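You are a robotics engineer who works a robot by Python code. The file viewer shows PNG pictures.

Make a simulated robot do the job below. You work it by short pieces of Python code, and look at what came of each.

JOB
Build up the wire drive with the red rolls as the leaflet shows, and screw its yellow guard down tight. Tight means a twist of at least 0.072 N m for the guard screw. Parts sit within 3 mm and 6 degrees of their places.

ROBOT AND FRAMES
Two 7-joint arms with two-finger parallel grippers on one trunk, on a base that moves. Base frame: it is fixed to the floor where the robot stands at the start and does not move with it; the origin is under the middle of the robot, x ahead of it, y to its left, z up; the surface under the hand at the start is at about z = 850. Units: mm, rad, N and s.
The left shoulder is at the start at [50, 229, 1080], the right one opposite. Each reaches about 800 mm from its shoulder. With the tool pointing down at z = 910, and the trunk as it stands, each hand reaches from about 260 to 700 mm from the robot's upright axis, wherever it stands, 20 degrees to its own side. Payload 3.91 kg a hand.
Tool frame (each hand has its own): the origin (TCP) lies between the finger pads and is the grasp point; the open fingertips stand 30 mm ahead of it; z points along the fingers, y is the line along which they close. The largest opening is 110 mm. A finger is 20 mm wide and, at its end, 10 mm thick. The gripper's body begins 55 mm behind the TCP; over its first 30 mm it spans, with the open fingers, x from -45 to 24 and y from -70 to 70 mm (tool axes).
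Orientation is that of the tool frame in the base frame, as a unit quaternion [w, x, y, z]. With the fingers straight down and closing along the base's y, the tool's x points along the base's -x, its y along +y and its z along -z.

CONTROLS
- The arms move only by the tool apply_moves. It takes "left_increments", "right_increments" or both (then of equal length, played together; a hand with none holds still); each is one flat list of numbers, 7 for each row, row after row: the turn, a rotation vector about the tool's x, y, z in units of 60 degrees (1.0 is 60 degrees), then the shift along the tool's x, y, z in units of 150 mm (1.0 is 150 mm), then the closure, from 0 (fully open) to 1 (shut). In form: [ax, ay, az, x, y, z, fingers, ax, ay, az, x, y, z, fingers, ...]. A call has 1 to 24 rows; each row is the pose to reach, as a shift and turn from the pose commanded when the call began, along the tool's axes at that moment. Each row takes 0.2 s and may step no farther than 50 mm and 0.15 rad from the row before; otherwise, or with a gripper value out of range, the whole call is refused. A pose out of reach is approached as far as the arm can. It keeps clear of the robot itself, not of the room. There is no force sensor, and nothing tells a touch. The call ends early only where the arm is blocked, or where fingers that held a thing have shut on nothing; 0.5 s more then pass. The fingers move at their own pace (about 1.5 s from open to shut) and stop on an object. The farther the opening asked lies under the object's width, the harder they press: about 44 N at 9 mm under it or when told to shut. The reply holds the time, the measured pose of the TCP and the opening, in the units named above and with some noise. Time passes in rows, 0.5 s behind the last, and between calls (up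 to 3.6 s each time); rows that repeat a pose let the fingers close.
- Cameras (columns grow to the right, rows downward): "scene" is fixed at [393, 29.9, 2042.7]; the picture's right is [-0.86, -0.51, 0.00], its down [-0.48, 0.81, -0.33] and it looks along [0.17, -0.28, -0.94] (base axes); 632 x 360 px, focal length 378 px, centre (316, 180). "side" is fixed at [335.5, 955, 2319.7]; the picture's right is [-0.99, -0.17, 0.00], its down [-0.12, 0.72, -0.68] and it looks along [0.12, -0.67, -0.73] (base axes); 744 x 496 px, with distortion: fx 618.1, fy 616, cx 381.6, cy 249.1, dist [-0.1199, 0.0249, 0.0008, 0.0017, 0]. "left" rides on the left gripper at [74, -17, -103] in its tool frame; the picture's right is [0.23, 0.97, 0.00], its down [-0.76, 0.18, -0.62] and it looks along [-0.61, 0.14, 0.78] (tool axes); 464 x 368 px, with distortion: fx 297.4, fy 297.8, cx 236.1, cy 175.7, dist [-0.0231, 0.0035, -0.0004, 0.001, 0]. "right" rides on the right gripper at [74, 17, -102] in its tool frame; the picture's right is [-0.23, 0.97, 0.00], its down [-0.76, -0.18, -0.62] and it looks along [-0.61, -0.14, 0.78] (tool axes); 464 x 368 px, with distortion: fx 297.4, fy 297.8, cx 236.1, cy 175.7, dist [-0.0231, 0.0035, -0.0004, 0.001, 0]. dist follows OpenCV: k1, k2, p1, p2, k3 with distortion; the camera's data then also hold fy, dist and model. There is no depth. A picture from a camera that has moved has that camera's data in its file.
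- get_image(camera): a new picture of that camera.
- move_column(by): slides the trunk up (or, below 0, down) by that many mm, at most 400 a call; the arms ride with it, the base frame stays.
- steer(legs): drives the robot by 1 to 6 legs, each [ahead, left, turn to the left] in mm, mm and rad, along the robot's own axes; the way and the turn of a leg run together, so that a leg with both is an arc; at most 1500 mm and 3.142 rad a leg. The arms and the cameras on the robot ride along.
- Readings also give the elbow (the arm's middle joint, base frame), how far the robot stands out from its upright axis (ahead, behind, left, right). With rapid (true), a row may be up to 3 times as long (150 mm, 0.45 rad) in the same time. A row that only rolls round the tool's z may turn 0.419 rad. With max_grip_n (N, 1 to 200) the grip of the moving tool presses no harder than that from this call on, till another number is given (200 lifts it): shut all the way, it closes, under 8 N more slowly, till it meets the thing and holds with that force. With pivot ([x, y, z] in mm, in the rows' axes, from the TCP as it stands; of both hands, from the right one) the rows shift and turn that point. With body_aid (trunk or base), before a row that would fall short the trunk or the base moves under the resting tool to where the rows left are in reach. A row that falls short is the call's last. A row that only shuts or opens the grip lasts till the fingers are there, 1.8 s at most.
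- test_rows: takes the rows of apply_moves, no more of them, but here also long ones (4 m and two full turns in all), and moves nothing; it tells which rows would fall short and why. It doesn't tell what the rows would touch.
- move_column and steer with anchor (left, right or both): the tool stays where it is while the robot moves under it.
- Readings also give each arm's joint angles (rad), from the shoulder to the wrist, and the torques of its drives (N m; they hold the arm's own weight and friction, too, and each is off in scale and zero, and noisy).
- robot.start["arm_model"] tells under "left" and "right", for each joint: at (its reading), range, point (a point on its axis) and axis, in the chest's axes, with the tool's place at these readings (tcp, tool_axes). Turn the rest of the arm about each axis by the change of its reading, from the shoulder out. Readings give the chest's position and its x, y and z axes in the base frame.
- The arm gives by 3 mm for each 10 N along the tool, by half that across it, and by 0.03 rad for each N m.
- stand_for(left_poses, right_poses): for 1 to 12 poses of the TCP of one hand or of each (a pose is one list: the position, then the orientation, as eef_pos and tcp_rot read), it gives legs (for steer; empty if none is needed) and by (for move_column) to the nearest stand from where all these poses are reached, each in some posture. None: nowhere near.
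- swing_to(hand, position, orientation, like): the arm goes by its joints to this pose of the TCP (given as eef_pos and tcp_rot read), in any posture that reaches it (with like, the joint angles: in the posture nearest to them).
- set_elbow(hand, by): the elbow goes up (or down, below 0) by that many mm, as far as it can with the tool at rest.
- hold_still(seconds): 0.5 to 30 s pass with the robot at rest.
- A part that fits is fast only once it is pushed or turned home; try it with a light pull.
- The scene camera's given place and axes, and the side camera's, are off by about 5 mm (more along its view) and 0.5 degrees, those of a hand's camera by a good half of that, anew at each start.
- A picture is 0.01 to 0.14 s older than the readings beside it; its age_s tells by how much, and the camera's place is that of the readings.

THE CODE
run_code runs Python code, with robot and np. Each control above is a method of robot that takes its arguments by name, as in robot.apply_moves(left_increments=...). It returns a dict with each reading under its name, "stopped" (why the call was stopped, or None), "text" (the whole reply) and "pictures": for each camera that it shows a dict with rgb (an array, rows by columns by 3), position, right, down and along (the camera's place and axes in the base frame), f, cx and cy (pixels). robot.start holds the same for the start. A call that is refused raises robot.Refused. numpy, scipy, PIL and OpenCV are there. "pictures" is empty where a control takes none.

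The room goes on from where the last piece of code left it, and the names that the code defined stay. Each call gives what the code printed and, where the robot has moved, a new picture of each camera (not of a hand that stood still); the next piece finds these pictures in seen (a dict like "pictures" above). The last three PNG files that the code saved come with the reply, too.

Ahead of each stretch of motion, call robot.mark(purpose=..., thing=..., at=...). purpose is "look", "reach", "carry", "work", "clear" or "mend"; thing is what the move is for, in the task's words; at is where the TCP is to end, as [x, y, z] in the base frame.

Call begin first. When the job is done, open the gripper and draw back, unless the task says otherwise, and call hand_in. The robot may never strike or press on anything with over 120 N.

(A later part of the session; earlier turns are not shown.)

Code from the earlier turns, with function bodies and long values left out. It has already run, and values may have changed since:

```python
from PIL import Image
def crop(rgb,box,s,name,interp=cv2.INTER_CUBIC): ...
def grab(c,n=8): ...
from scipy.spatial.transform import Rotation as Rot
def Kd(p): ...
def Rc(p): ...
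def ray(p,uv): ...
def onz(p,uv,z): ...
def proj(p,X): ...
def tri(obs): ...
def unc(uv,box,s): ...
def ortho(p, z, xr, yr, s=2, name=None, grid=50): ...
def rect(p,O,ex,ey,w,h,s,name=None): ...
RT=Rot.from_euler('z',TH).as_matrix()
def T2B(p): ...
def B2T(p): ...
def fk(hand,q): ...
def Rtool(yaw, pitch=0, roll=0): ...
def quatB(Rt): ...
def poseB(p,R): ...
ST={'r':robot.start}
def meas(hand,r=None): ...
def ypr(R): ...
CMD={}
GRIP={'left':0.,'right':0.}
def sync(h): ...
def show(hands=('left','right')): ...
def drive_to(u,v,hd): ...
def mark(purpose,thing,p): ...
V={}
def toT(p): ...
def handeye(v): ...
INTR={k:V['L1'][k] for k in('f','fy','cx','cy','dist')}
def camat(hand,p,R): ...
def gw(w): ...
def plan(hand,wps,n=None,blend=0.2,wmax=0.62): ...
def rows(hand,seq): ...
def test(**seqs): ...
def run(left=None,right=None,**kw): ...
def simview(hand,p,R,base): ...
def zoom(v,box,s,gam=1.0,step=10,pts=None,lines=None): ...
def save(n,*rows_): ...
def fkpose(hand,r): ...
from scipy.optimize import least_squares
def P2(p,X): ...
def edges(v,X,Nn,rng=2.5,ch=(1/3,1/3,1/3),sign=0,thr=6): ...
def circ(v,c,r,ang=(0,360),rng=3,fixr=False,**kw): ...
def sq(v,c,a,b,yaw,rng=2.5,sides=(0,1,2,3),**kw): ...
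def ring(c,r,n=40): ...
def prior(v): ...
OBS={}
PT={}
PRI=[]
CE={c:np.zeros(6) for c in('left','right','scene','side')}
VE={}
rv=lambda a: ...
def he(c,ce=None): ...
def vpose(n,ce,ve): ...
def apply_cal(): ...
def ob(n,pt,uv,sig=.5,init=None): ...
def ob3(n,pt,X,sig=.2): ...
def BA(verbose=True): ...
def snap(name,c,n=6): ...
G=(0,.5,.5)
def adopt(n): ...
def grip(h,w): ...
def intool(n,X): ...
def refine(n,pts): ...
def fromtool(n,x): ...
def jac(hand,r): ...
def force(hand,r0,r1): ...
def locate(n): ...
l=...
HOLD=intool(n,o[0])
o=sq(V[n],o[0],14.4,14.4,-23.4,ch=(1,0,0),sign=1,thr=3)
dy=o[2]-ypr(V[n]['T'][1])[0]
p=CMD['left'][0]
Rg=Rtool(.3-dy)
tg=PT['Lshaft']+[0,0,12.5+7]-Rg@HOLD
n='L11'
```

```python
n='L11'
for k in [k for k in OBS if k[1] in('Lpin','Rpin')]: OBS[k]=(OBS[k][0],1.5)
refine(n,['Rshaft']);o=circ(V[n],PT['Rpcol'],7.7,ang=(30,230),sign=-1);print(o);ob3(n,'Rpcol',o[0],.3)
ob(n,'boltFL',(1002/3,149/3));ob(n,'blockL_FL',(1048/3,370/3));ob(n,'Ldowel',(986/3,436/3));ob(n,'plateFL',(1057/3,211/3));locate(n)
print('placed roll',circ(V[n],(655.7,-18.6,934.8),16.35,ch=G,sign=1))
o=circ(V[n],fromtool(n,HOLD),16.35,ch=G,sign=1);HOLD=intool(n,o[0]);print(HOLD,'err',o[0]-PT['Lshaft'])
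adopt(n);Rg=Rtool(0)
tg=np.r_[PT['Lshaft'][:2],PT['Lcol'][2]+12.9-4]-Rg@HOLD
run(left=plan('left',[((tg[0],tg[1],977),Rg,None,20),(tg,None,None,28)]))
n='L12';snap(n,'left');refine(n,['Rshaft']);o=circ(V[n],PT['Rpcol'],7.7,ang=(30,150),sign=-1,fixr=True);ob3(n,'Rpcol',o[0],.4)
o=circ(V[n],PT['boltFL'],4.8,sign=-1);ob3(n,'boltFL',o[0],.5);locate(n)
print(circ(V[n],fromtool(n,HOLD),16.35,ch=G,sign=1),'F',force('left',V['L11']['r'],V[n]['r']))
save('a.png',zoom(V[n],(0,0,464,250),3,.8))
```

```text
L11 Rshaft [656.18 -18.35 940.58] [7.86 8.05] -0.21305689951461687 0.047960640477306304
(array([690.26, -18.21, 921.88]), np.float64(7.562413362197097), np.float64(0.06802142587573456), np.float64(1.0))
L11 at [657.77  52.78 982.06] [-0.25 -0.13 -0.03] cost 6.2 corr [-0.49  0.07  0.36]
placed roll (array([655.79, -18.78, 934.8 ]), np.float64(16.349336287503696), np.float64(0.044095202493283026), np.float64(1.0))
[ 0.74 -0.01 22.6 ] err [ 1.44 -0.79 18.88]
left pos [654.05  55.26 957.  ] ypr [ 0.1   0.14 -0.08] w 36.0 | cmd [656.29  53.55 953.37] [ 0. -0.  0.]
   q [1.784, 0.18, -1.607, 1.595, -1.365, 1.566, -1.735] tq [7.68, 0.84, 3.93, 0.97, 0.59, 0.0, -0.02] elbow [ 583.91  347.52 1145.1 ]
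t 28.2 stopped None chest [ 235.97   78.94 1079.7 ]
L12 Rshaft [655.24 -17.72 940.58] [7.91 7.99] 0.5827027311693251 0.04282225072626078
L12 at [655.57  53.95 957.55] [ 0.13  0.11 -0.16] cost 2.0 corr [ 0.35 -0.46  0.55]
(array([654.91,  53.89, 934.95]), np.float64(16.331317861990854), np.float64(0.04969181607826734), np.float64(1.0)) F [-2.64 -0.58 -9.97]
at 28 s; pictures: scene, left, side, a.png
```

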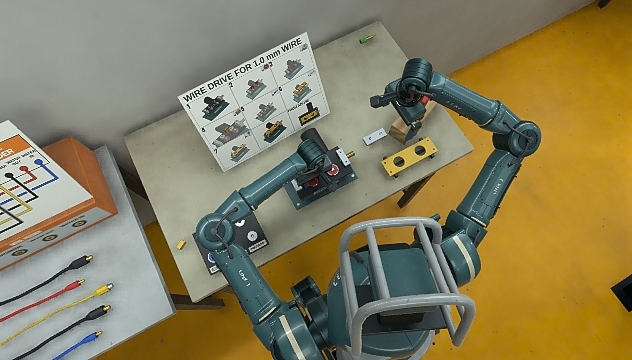

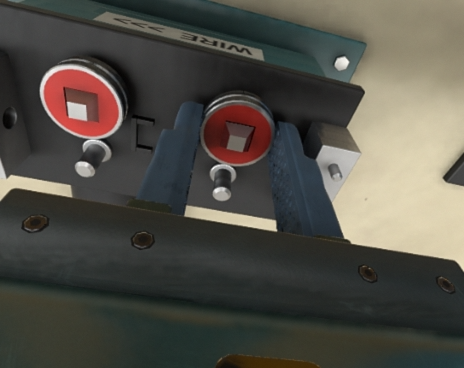

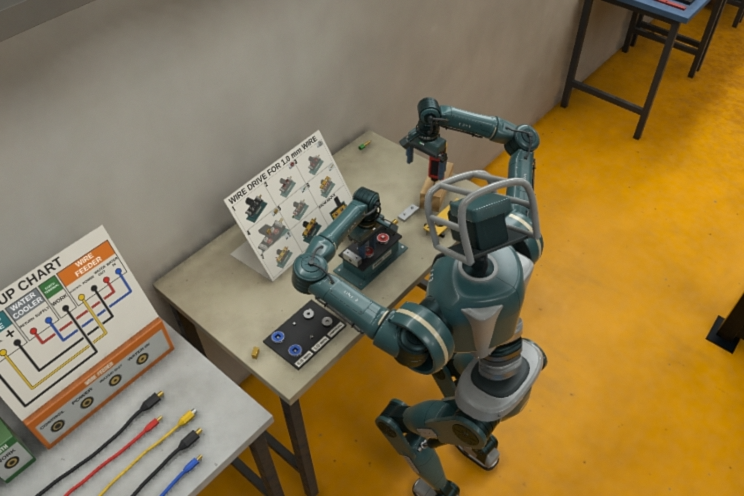

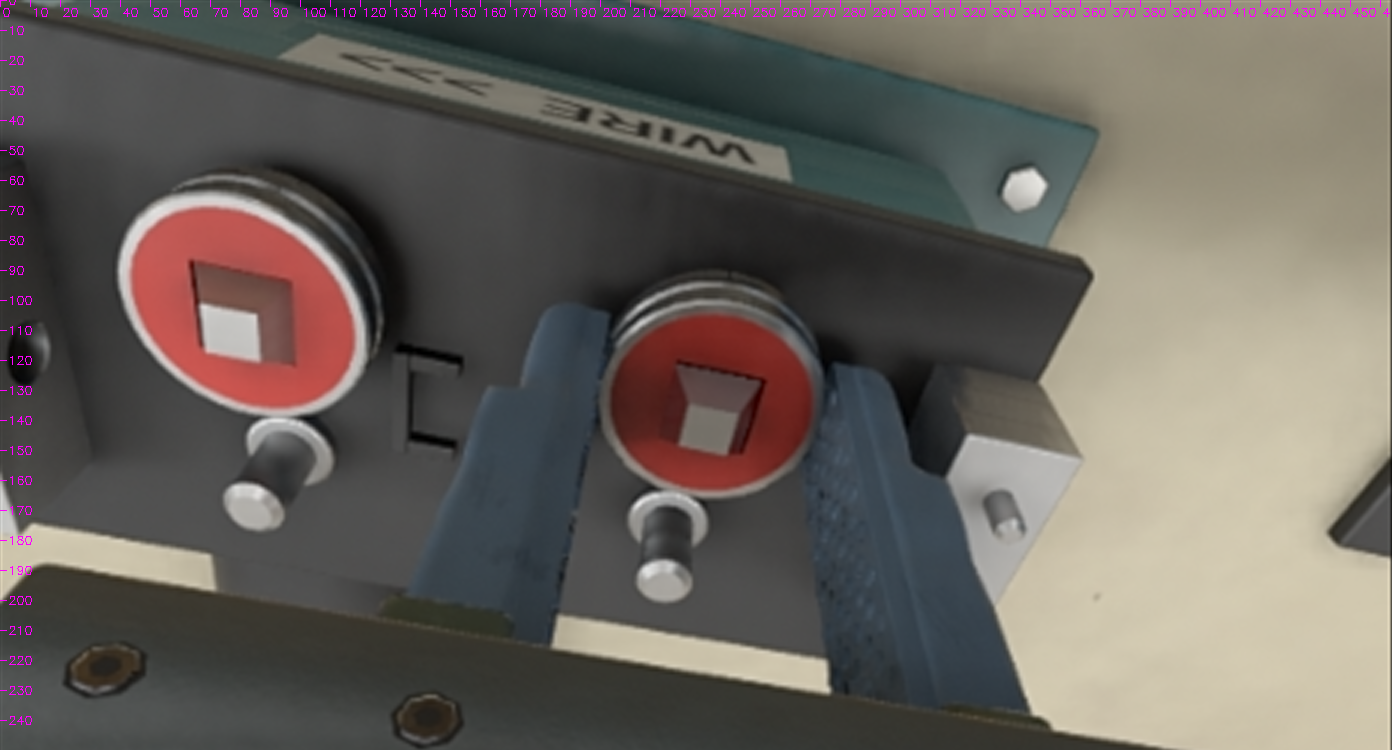

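```python
n='L12';o=circ(V[n],PT['Lpcol'],7.7,ang=(60,300),sign=-1,fixr=True);print(o);ob3(n,'Lpcol',o[0],.3);ob(n,'blockL_FL',(1082/3,459/3));ob(n,'plateFL',(1093/3,275/3))
p=CMD['left'][0].copy();p[2]=957
mark('clear','second red roll',p)
run(left=[(p,CMD['left'][1],GRIP['left']),(p,CMD['left'][1],gw(43))])
t=PT['pr1'];mark('reach','first pressure roll',t+[0,0,22])
run(left=plan('left',[((p[0],p[1],998),None,None,80),((648,100,1015),Rtool(0),None,180),((618,230,985),None,None,230),((t[0],t[1]-3,945),None,None,200),((t[0],t[1],915),None,None,90)]))
n='L13';snap(n,'left')
o=circ(V[n],PT['pr1'],15,sign=-1,rng=5);print(o);ob3(n,'pr1',o[0])
o2=circ(V[n],PT['pr2']+o[0]-PT['pr1'],5,sign=1,rng=3);print(o2);ob3(n,'pr2',o2[0]);locate(n)
save('a.png',zoom(V[n],(0,0,464,250),3,.8,pts=[P2(V[n],PT[k])[0] for k in('pr2','blue1','pr1','peg r2')]))
save('b.png',[zoom(V['L12'],(60,125,130,190),10,.8,lines=[P2(V['L12'],ring(np.r_[PT['Rpcol'][:2],z],r)) for z,r in((940.5,3.3),(939.3,4.6),(PT['Rpcol'][2],7.7))]),zoom(V['L12'],(190,145,260,210),10,.8,lines=[P2(V['L12'],ring(np.r_[PT['Lpcol'][:2],z],r)) for z,r in((940.5,3.3),(939.3,4.6),(PT['Rpcol'][2],7.7))])])
```

```text
(array([689.83,  53.61, 921.84]), 7.7, np.float64(0.06613666313893773), np.float64(1.0))
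left pos [654.91  55.19 956.3 ] ypr [-0.04  0.02  0.36] w 42.9 | cmd [656.29  53.55 957.  ] [ 0. -0.  0.]
   q [1.784, 0.178, -1.609, 1.593, -1.363, 1.573, -1.733] tq [12.19, 1.19, 6.68, -0.43, 0.17, -0.06, 0.08] elbow [ 587.21  349.01 1142.2 ]
t 29.1 stopped None chest [ 236.11   78.9  1079.5 ]
left pos [601.54 292.16 915.4 ] ypr [-0.04  0.02  0.36] w 42.9 | cmd [603.18 291.98 915.  ] [ 0. -0.  0.]
   q [1.7, 0.995, -1.632, 2.176, -1.491, 1.574, -1.965] tq [8.14, 0.48, 6.06, 0.21, 0.21, -0.04, 0.02] elbow [ 467.66  558.77 1104.3 ]
t 32.1 stopped None chest [ 236.24   78.87 1080.2 ]
(array([603.47, 292.2 , 868.63]), np.float64(15.044455804183375), np.float64(0.04003985614637173), np.float64(1.0))
(array([663.47, 307.94, 868.57]), np.float64(4.996588821294383), np.float64(0.012564656693388354), np.float64(1.0))
L13 at [601.81 291.2  914.52] [0.04 0.04 0.35] cost 1.1 corr [-0.25 -0.15 -0.08]
at 32 s; pictures: scene, left, side, a.png, b.png
```

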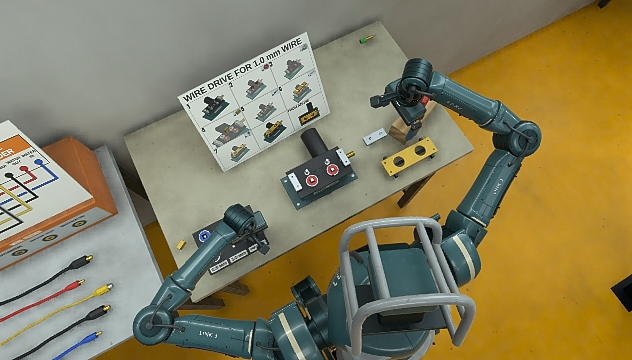

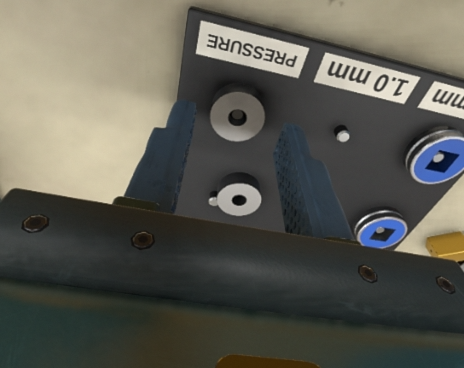

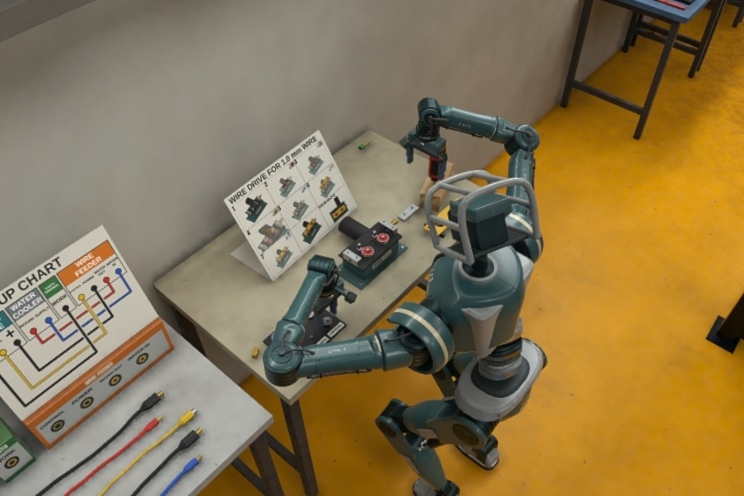

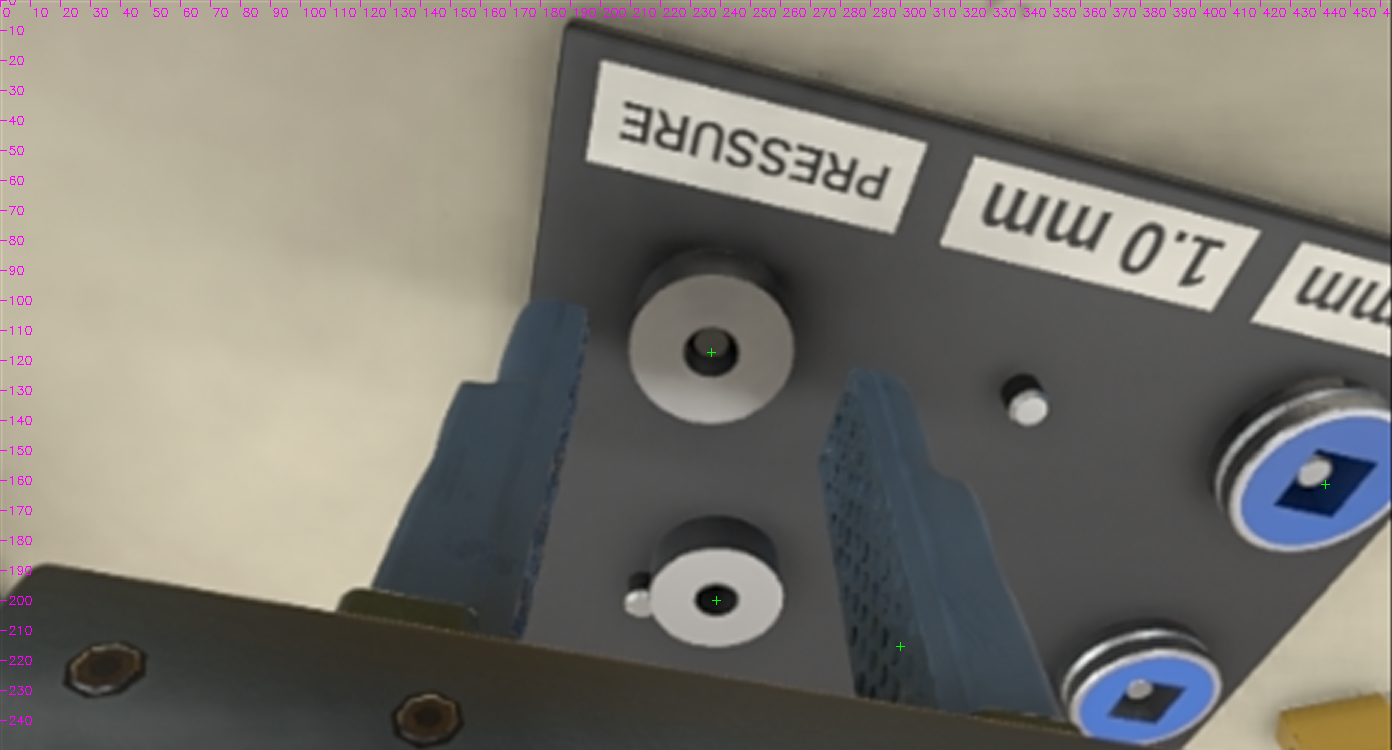

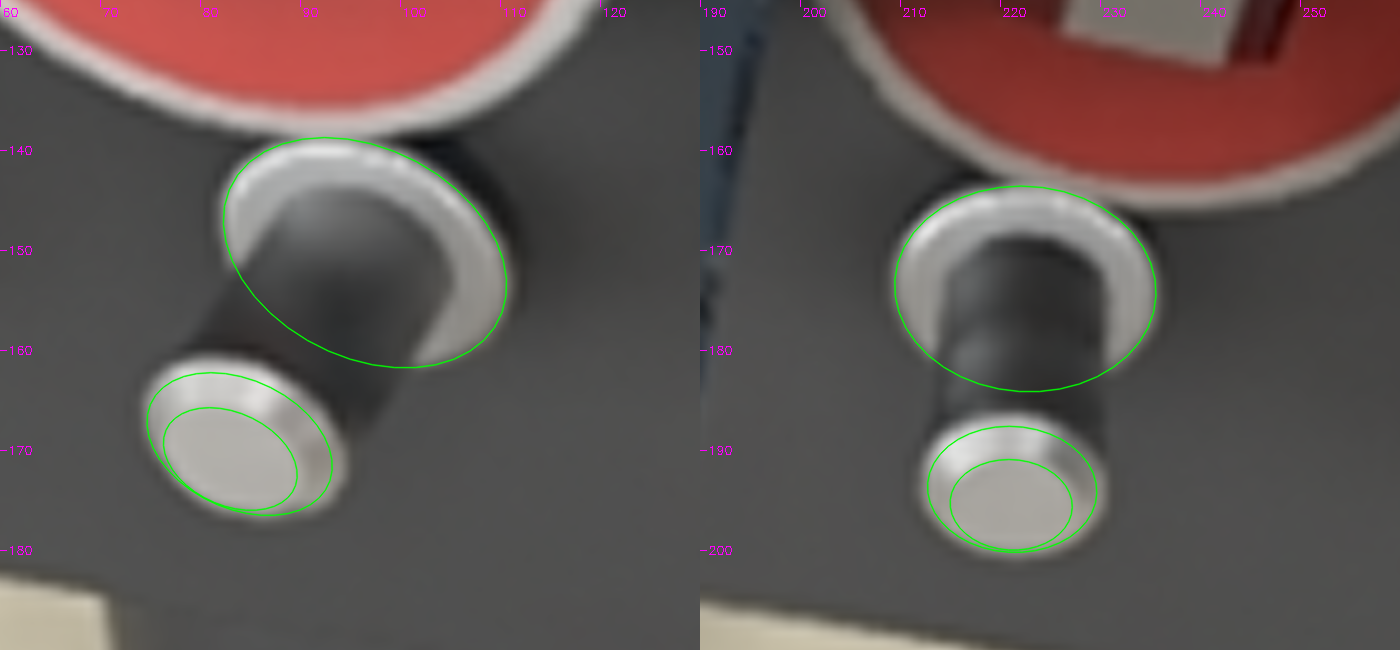

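```python
def adoptp(n,k=.75,kr=.3):
    h=V[n]['cam'];p,R=CMD[h];q,Q=V[n]['T']
    CMD[h]=(p+k*(q-p),Rot.from_rotvec(kr*Rot.from_matrix(Q@R.T).as_rotvec()).as_matrix()@R)
def pick_pr(n,key,yaw,n2):
    global HOLD
    adoptp(n);Rg=Rtool(yaw);tg=PT[key]+[0,0,22]
    run(left=plan('left',[(tg+[0,0,13],Rg,None,50),(tg,None,None,50)])+[(tg,Rg,1.)],max_grip_n=25)
    snap(n2,'left')
    o=sq(V[n2],PT['blue2' if key=='pr2' else 'blue1'],14.4,14.4,0,ch=(0,0,1),sign=1,rng=3.5);ob3(n2,'blue2' if key=='pr2' else 'blue1',o[0]);locate(n2)
    o=circ(V[n2],PT[key],15,ang=(-50,50,130,230),sign=-1,rng=4,thr=3);HOLD=intool(n2,o[0]);print('hold',HOLD,o)
pick_pr('L13','pr1',0,'L14')
assert 28<ST['r']['left_width']<32
adoptp('L14');p=CMD['left'][0];Rg=Rtool(0)
tg=np.r_[PT['Rpcol'][:2],940.5+12+7]-Rg@HOLD
mark('carry','first pressure roll',PT['Rpcol']+[0,0,12.5]-Rg@HOLD)
run(left=plan('left',[(p+[0,0,30],None,None,60),((615,260,985),None,None,170),((660,100,1020),Rg,None,220),((tg[0],tg[1]+2,1015),None,None,180),(tg,None,None,70)]))
n='L15';snap(n,'left')
def showpts(n,name='a.png',ks=('Lhole','Rhole','Lshaft','Rshaft','Lpcol','Rpcol','Ldowel','Rdowel','blockL_FL','boltFL'),gam=.8):
    save(name,zoom(V[n],(0,0,464,250),3,gam,pts=[P2(V[n],PT[k])[0] for k in ks]))
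refine(n,['Rshaft','Lshaft','Rhole','Lhole']);locate(n);showpts(n)
o=circ(V[n],fromtool(n,HOLD),5.1,ch=None,thr=3);print(o,intool(n,o[0]),'err',o[0]-PT['Rpcol'])
```

```text
left pos [602.   293.94 890.1 ] ypr [ 0.32 -0.17  0.19] w 29.1 | cmd [603.18 291.98 890.63] [ 0. -0.  0.]
   q [1.649, 1.004, -1.656, 2.175, -1.546, 1.532, -1.974] tq [8.25, 0.26, 6.02, 0.46, 0.13, 0.04, 0.06] elbow [ 464.78  558.92 1094.3 ]
t 34.6 stopped None chest [ 236.16   78.81 1080.2 ]
L14 at [603.2  294.02 891.11] [ 0.2  -0.15  0.14] cost 0.7 corr [ 0.45 -0.11  0.13]
hold [-0.18  0.03 22.48] (array([603.33, 294.11, 868.63]), np.float64(14.908254097482136), np.float64(0.049548577016327755), np.float64(1.0))
left pos [689.71 -16.95 983.7 ] ypr [ 0.1  -0.03  0.11] w 29.1 | cmd [690.03 -18.35 981.98] [ 0. -0.  0.]
   q [1.803, -0.094, -1.576, 1.178, -1.347, 1.634, -1.868] tq [12.42, 2.92, 6.08, -0.55, 0.19, -0.1, 0.07] elbow [ 583.14  262.63 1151.1 ]
t 38.4 stopped None chest [ 236.16   78.81 1079.7 ]
L15 Rshaft [655.79 -17.56 940.58] [7.89 7.95] -0.20654610767942275 0.04281260117069596
L15 Lshaft [655.36  54.46 940.58] [8.01 8.  ] 0.3373898886839318 0.036001299170163925
L15 Rhole [657.05 -66.73 942.23] 2.759349553993387 0.03849977164659113 1.0
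L15 Lhole [692.09 103.6  942.22] 2.559142958402472 0.07614108993498925 1.0
L15 at [690.13 -18.1  983.05] [ 0.14 -0.03  0.07] cost 3.0 corr [ 0.2  -0.8  -0.22]
(array([690.3 , -18.08, 960.57]), np.float64(5.101828403759633), np.float64(0.049055629920096155), np.float64(1.0)) [-0.19 -0.01 22.48] err [ 0.09  0.23 38.7 ]
at 38 s; pictures: scene, left, side, a.png
```

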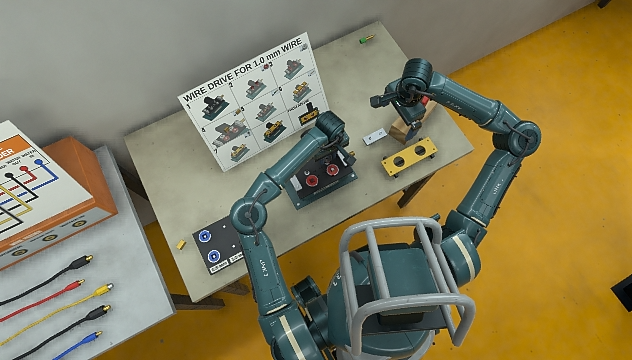

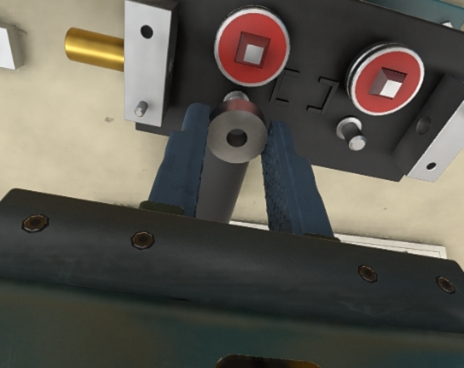

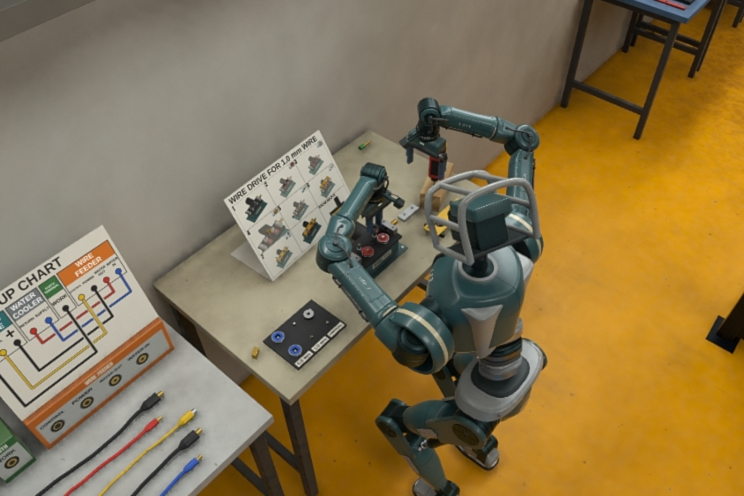

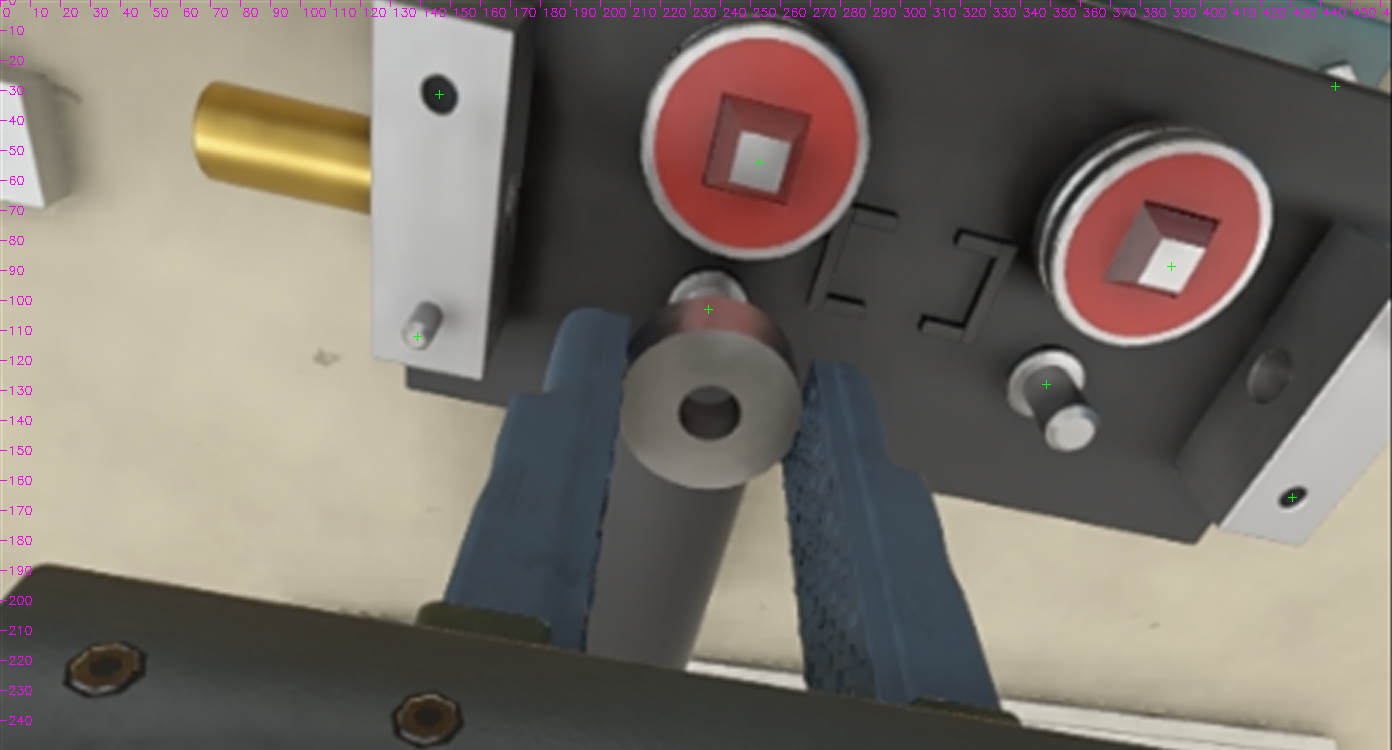

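```python
def put_pr(n,key,n2):
    adoptp(n);Rg=CMD['left'][1]
    tg=PT[key]+[0,0,12.4-4]-Rg@HOLD
    run(left=plan('left',[((tg[0],tg[1],973),Rg,None,20),(tg,None,None,28)]))
    snap(n2,'left');refine(n2,['Rshaft','Lshaft']);locate(n2)
    print(circ(V[n2],fromtool(n2,HOLD),15,ang=(50,130,230,310),ch=None,thr=3,fixr=True),fromtool(n2,HOLD),'F',force('left',V[n]['r'],V[n2]['r']));showpts(n2)
put_pr('L15','Rpcol','L16')
```

```text
left pos [689.71 -18.11 957.7 ] ypr [ 0.1  -0.11 -0.03] w 29.1 | cmd [690.03 -18.35 952.76] [ 0.04 -0.01  0.02]
   q [1.759, -0.091, -1.604, 1.201, -1.377, 1.593, -1.855] tq [7.87, 1.61, 3.22, -0.02, 0.08, -0.38, 0.05] elbow [ 585.83  262.01 1137.2 ]
t 40.4 stopped None chest [ 235.56   79.04 1079.9 ]
L16 Rshaft [656.29 -18.85 940.58] [8.5  7.86] -0.34900344143350237 0.04004840071954252
L16 Lshaft [655.64  52.85 940.58] [7.91 7.94] 0.061835281094075385 0.03338400301512645
L16 at [689.57 -18.84 957.54] [ 0.07 -0.01 -0.03] cost 3.7 corr [-0.36  0.33  0.35]
(array([689.71, -18.83, 935.06]), 15, np.float64(0.07827565329571406), np.float64(0.8928571428571429)) [689.74 -18.82 935.06] F [  0.7   -1.59 -11.34]
at 40 s; pictures: scene, left, side, a.png
```

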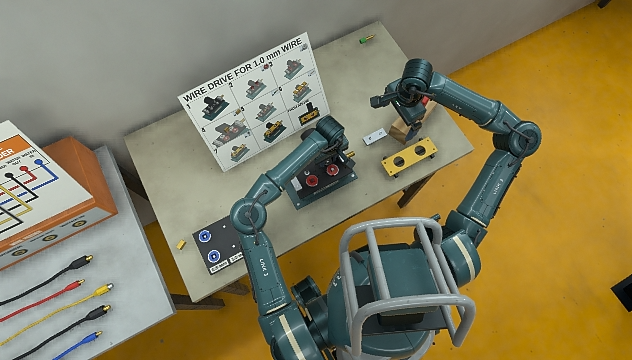

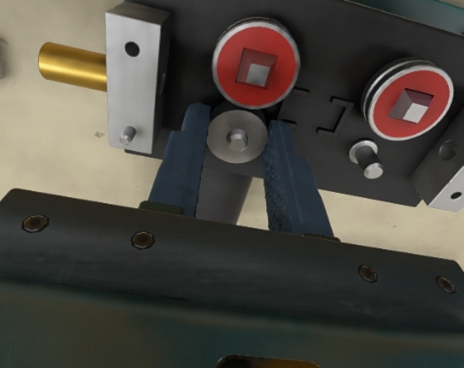

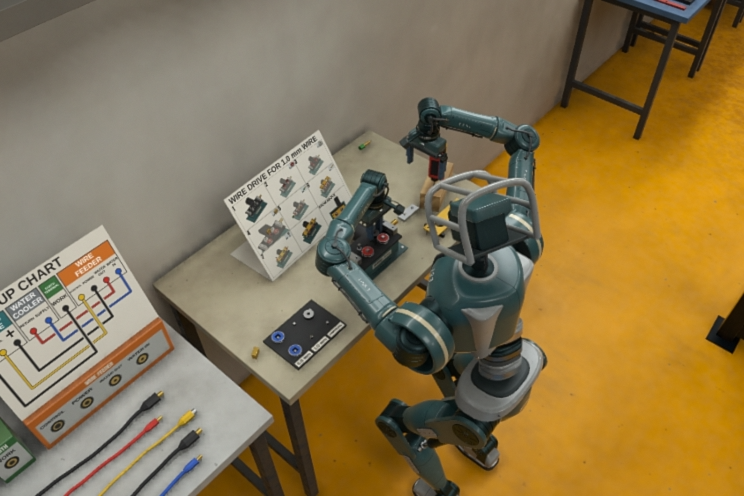

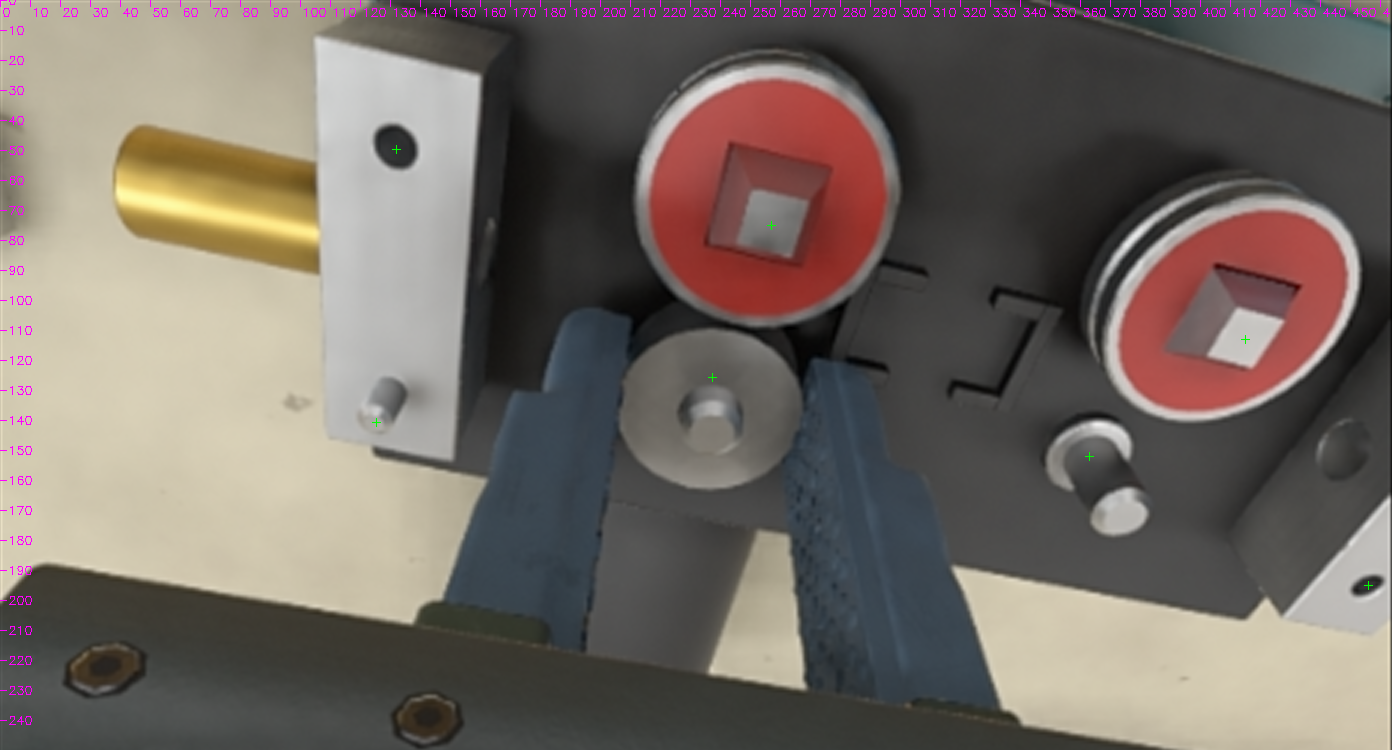

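```python
refine('L16',['Rhole','Lhole']);locate('L16')
p=CMD['left'][0].copy();p[2]=956.7
mark('clear','first pressure roll',p)
run(left=[(p,CMD['left'][1],GRIP['left']),(p,CMD['left'][1],gw(39))])
t=PT['pr2'];mark('reach','second pressure roll',t+[0,0,22])
l=plan('left',[((p[0],p[1],998),None,None,80),((686,30,1020),Rtool(-3),None,180),((670,220,995),Rtool(-20),None,230),((t[0],t[1]-3,945),Rtool(-28),None,200),((t[0],t[1],915),None,None,90)])
test(left=l);run(left=l)
n='L17';snap(n,'left')
o=circ(V[n],PT['pr2'],15,sign=-1,rng=5);print(o);ob3(n,'pr2',o[0])
o2=sq(V[n],PT['blue2']+o[0]-PT['pr2'],14.4,14.4,0,ch=(0,0,1),sign=1);print(o2);ob3(n,'blue2',o2[0]);locate(n)
showpts(n,ks=('pr2','blue1','blue2','peg r2'))
```

```text
L16 Rhole [656.89 -67.6  942.23] 2.7441250399141595 0.0313972624611345 1.0
L16 Lhole [692.17 102.42 942.22] 2.537953988458485 0.06089549655309345 1.0
L16 at [689.7  -18.7  957.48] [ 0.14 -0.01 -0.02] cost 10.8 corr [-0.22  0.46  0.29]
left pos [689.55 -18.44 955.5 ] ypr [ 0.1  -0.11 -0.03] w 39.2 | cmd [690.03 -18.35 956.7 ] [ 0.04 -0.01  0.02]
   q [1.759, -0.089, -1.606, 1.204, -1.377, 1.592, -1.852] tq [13.02, 2.75, 6.35, -0.4, 0.28, -0.07, 0.02] elbow [ 585.82  262.82 1135.5 ]
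t 41.1 stopped None chest [ 236.11   78.9  1079.6 ]
left 15 rows: every row is in reach
left pos [662.28 309.15 913.8 ] ypr [-27.61   0.4    0.22] w 39.2 | cmd [663.14 307.88 915.  ] [-28.  -0.   0.]
   q [1.669, 0.939, -1.611, 1.941, -1.51, 1.585, -2.63] tq [9.94, 0.74, 6.61, 0.28, 0.2, -0.12, 0.08] elbow [ 482.34  547.37 1097.5 ]
t 44.4 stopped None chest [ 236.19   78.95 1079.9 ]
(array([663.62, 308.02, 868.57]), np.float64(14.993701470496744), np.float64(0.053173786612262575), np.float64(1.0))
(array([672.8 , 422.21, 868.46]), array([14.53, 14.4 ]), np.float64(0.9015767295550576), np.float64(0.04178936767411212))
L17 at [662.63 308.5  914.55] [-27.71   0.33   0.19] cost 1.1 corr [-0.5  -0.11  0.14]
at 44 s; pictures: scene, left, side, a.png
```

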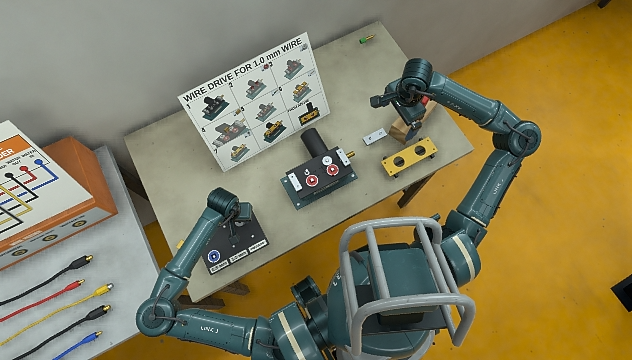

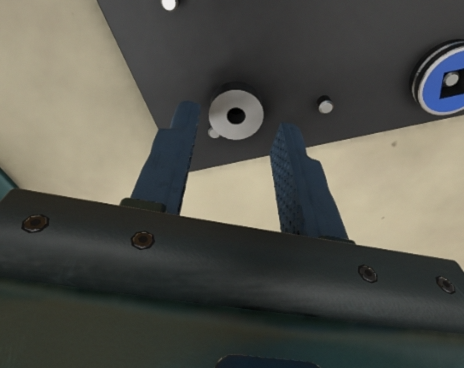

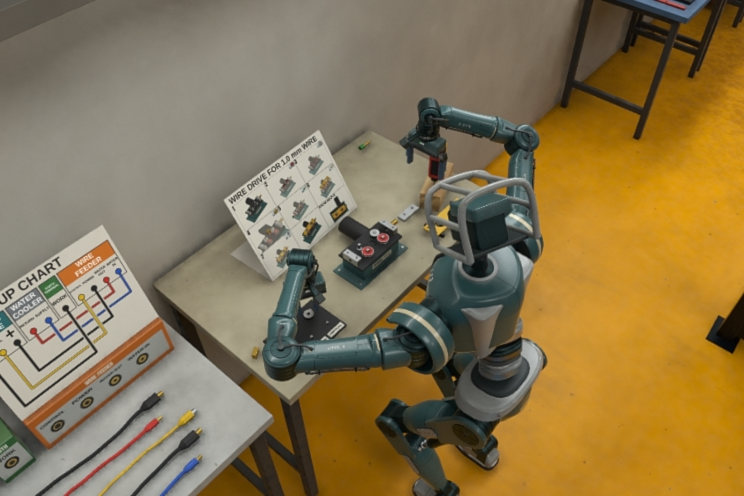

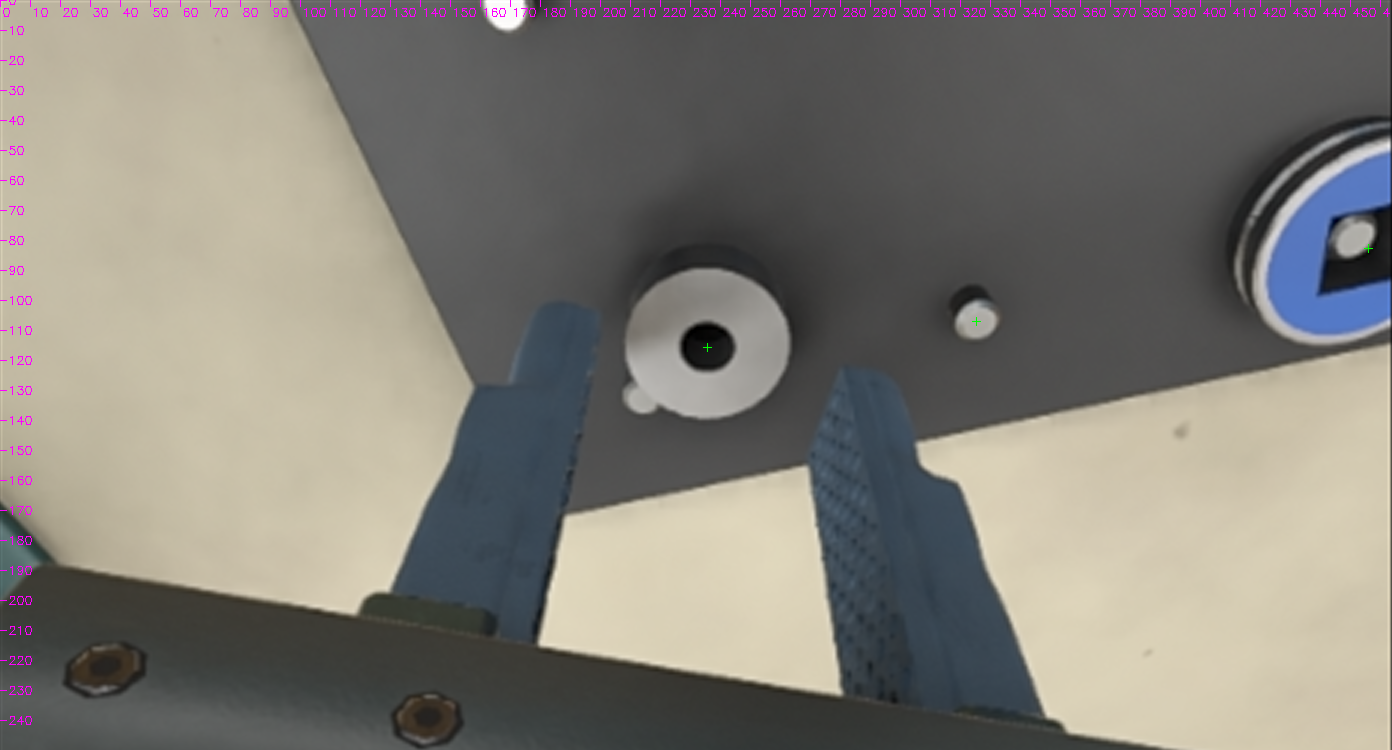

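```python
OBS.pop(('L17','blue2'));ob('L17','peg r2',(976/3,320/3))
n2='L18';adoptp('L17');Rg=Rtool(-28);tg=PT['pr2']+[0,0,22.3]
run(left=plan('left',[(tg+[0,0,13],Rg,None,50),(tg,None,None,50)])+[(tg,Rg,1.)],max_grip_n=25)
snap(n2,'left')
o=circ(V[n2],PT['pr2'],15,ang=(-50,50,130,230),sign=-1,rng=4,thr=3);HOLD=intool(n2,o[0]);print('hold',HOLD,o)
assert 28<ST['r']['left_width']<32
adoptp(n2);p=CMD['left'][0];Rg=Rtool(0)
tg=np.r_[PT['Lpcol'][:2],940.5+12+7]-Rg@HOLD
mark('carry','second pressure roll',PT['Lpcol']+[0,0,12.5]-Rg@HOLD)
run(left=plan('left',[(p+[0,0,30],None,None,70),((667,280,985),Rtool(-18),None,170),((683,130,1020),Rg,None,220),((tg[0],tg[1]+2,1015),None,None,180),(tg,None,None,70)]))
n='L19';snap(n,'left')
refine(n,['Rshaft','Lshaft']);locate(n);showpts(n)
o=circ(V[n],fromtool(n,HOLD),5.1,ch=None,thr=3);print(o,intool(n,o[0]),'err',o[0]-PT['Lpcol'])
```

```text
left pos [662.65 307.74 890.5 ] ypr [-28.12  -0.27   0.24] w 28.8 | cmd [663.14 307.88 890.87] [-28.  -0.   0.]
   q [1.623, 0.932, -1.632, 1.937, -1.55, 1.546, -2.635] tq [9.85, 0.96, 6.7, 0.38, 0.28, -0.06, 0.03] elbow [ 482.38  550.65 1089.2 ]
t 46.6 stopped None chest [ 236.11   78.9  1079.9 ]
hold [ 0.96  0.04 22.06] (array([662.57, 308.1 , 868.57]), np.float64(14.924338251063281), np.float64(0.05329583428851681), np.float64(1.0))
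left pos [690.06  54.55 983.  ] ypr [-0.04 -0.    0.  ] w 28.8 | cmd [690.64  53.57 981.56] [ 0. -0.  0.]
   q [1.796, 0.141, -1.573, 1.422, -1.354, 1.634, -1.861] tq [12.34, 1.38, 6.45, -0.93, 0.17, -0.14, 0.04] elbow [ 587.09  338.24 1149.9 ]
t 50.0 stopped None chest [ 236.24   78.87 1079.9 ]
L19 Rshaft [656.22 -18.32 940.58] [7.97 8.03] 0.3103671435981218 0.039353720827663086
L19 Lshaft [655.83  53.7  940.58] [7.9  7.94] 0.438923118522391 0.0411698756825134
L19 at [690.71  53.74 982.06] [-0.01 -0.02 -0.02] cost 0.3 corr [-0.26 -0.14 -0.05]
(array([689.81,  53.74, 959.99]), np.float64(5.107656566062121), np.float64(0.04905170941696113), np.float64(1.0)) [ 0.89  0.01 22.06] err [ 0.12  0.13 38.15]
at 50 s; pictures: scene, left, side, a.png
```

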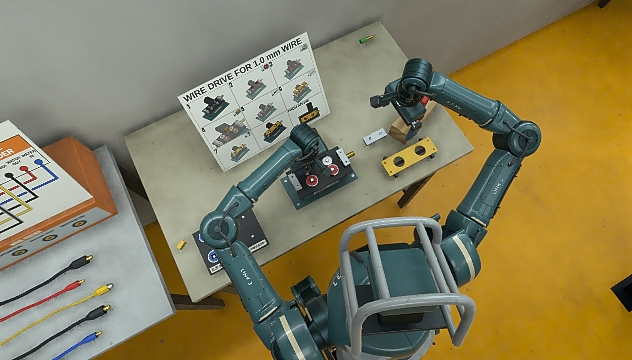

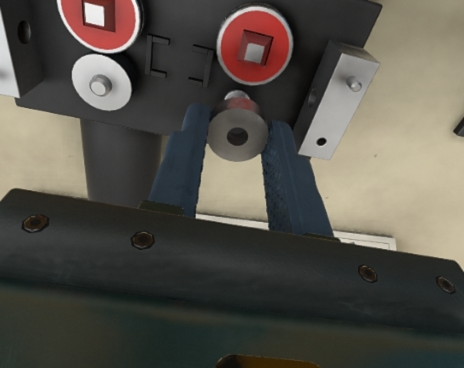

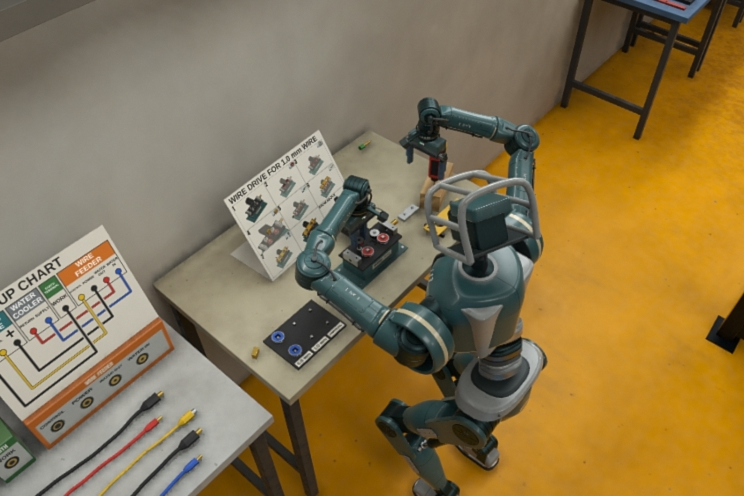

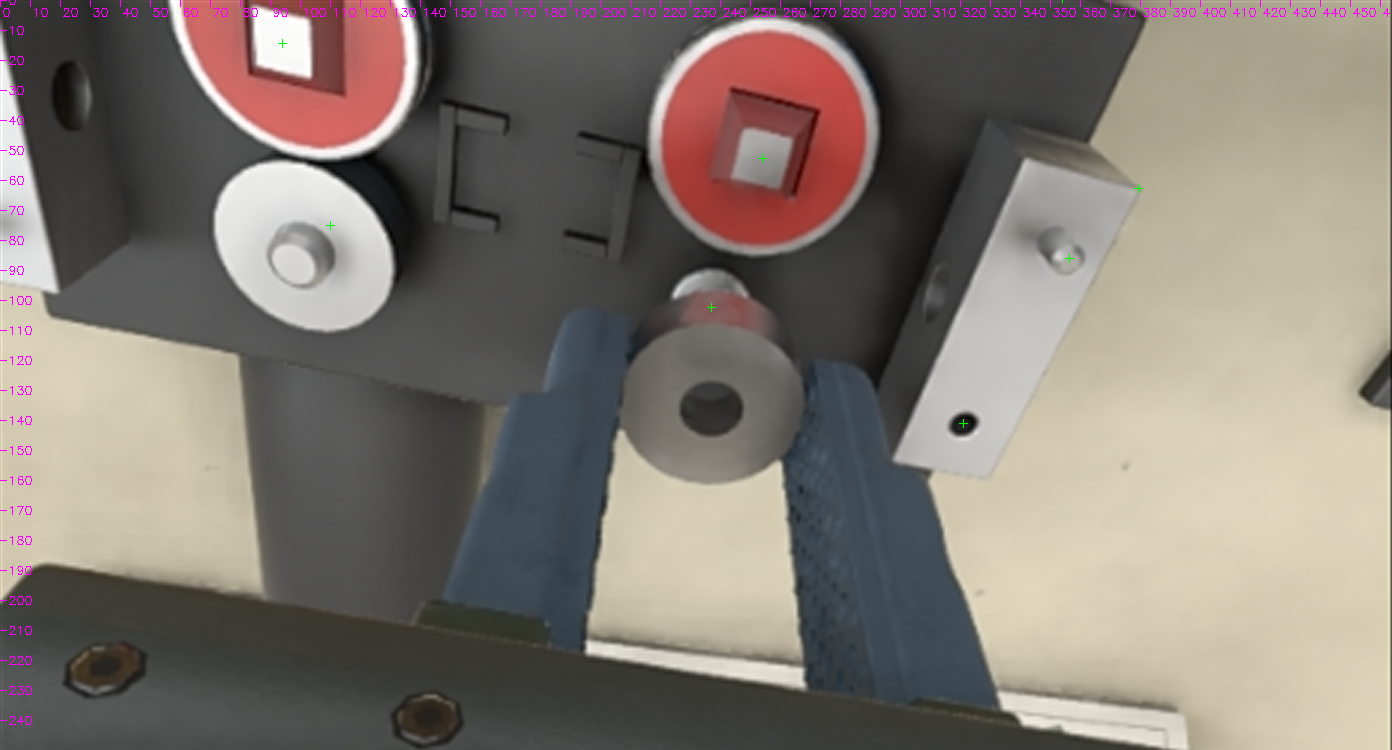

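```python
refine('L19',['Lhole']);locate('L19')
put_pr('L19','Lpcol','L20');refine('L20',['Lhole']);locate('L20')
save('b.png',[ortho(V[m],920.5,(655,690),(-8,42),13,None,5) for m in('L15','L16')],[ortho(V[m],920.5,(655,690),(-8,42),13,None,5) for m in('L19','L20')])
im=np.array(Image.open('b.png')).astype(float);Image.fromarray(np.clip(im*2.2,0,255).astype(np.uint8)).save('b.png')
save('c.png',[zoom(V['L1'],(400,112,450,155),12,.8),zoom(V['L9'],(410,88,464,158),8,.8)],[zoom(V['L13'],(415,220,464,270),12,.8),zoom(V['L2'],(340,180,395,225),12,.8)])
```

```text
L19 Lhole [692.26 102.58 942.22] 2.591768797544494 0.004906943102793937 1.0
L19 at [690.68  53.76 982.02] [ 0.01 -0.03 -0.03] cost 1.2 corr [-0.28 -0.12 -0.09]
left pos [689.66  53.85 957.1 ] ypr [-0.04 -0.    0.  ] w 28.8 | cmd [690.64  53.57 952.3 ] [ 0.   -0.01 -0.01]
   q [1.756, 0.143, -1.599, 1.442, -1.391, 1.593, -1.848] tq [8.52, 1.45, 4.58, 0.15, 0.28, -0.43, -0.03] elbow [ 587.2   332.37 1134.7 ]
t 51.8 stopped None chest [ 235.78   79.06 1080.1 ]
L20 Rshaft [655.4  -18.08 940.58] [7.94 8.01] 0.1557848674292139 0.034364777686852976
L20 Lshaft [655.1   53.93 940.58] [7.85 7.87] 0.719715434493893 0.03993269046014625
L20 at [690.49  53.15 956.89] [-0.    0.03 -0.03] cost 2.0 corr [ 0.49 -0.35 -0.02]
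(array([689.57,  53.13, 934.82]), 15, np.float64(0.10430679612686156), np.float64(0.9285714285714286)) [689.54  53.18 934.82] F [-0.1  -1.02 -8.35]
L20 Lhole [692.15 102.46 942.22] 2.6255675911881284 0.051542736506787756 1.0
L20 at [690.45  53.18 956.95] [ 0.01  0.03 -0.03] cost 2.7 corr [ 0.45 -0.31  0.05]
at 52 s; pictures: scene, left, side, a.png, b.png, c.png
```

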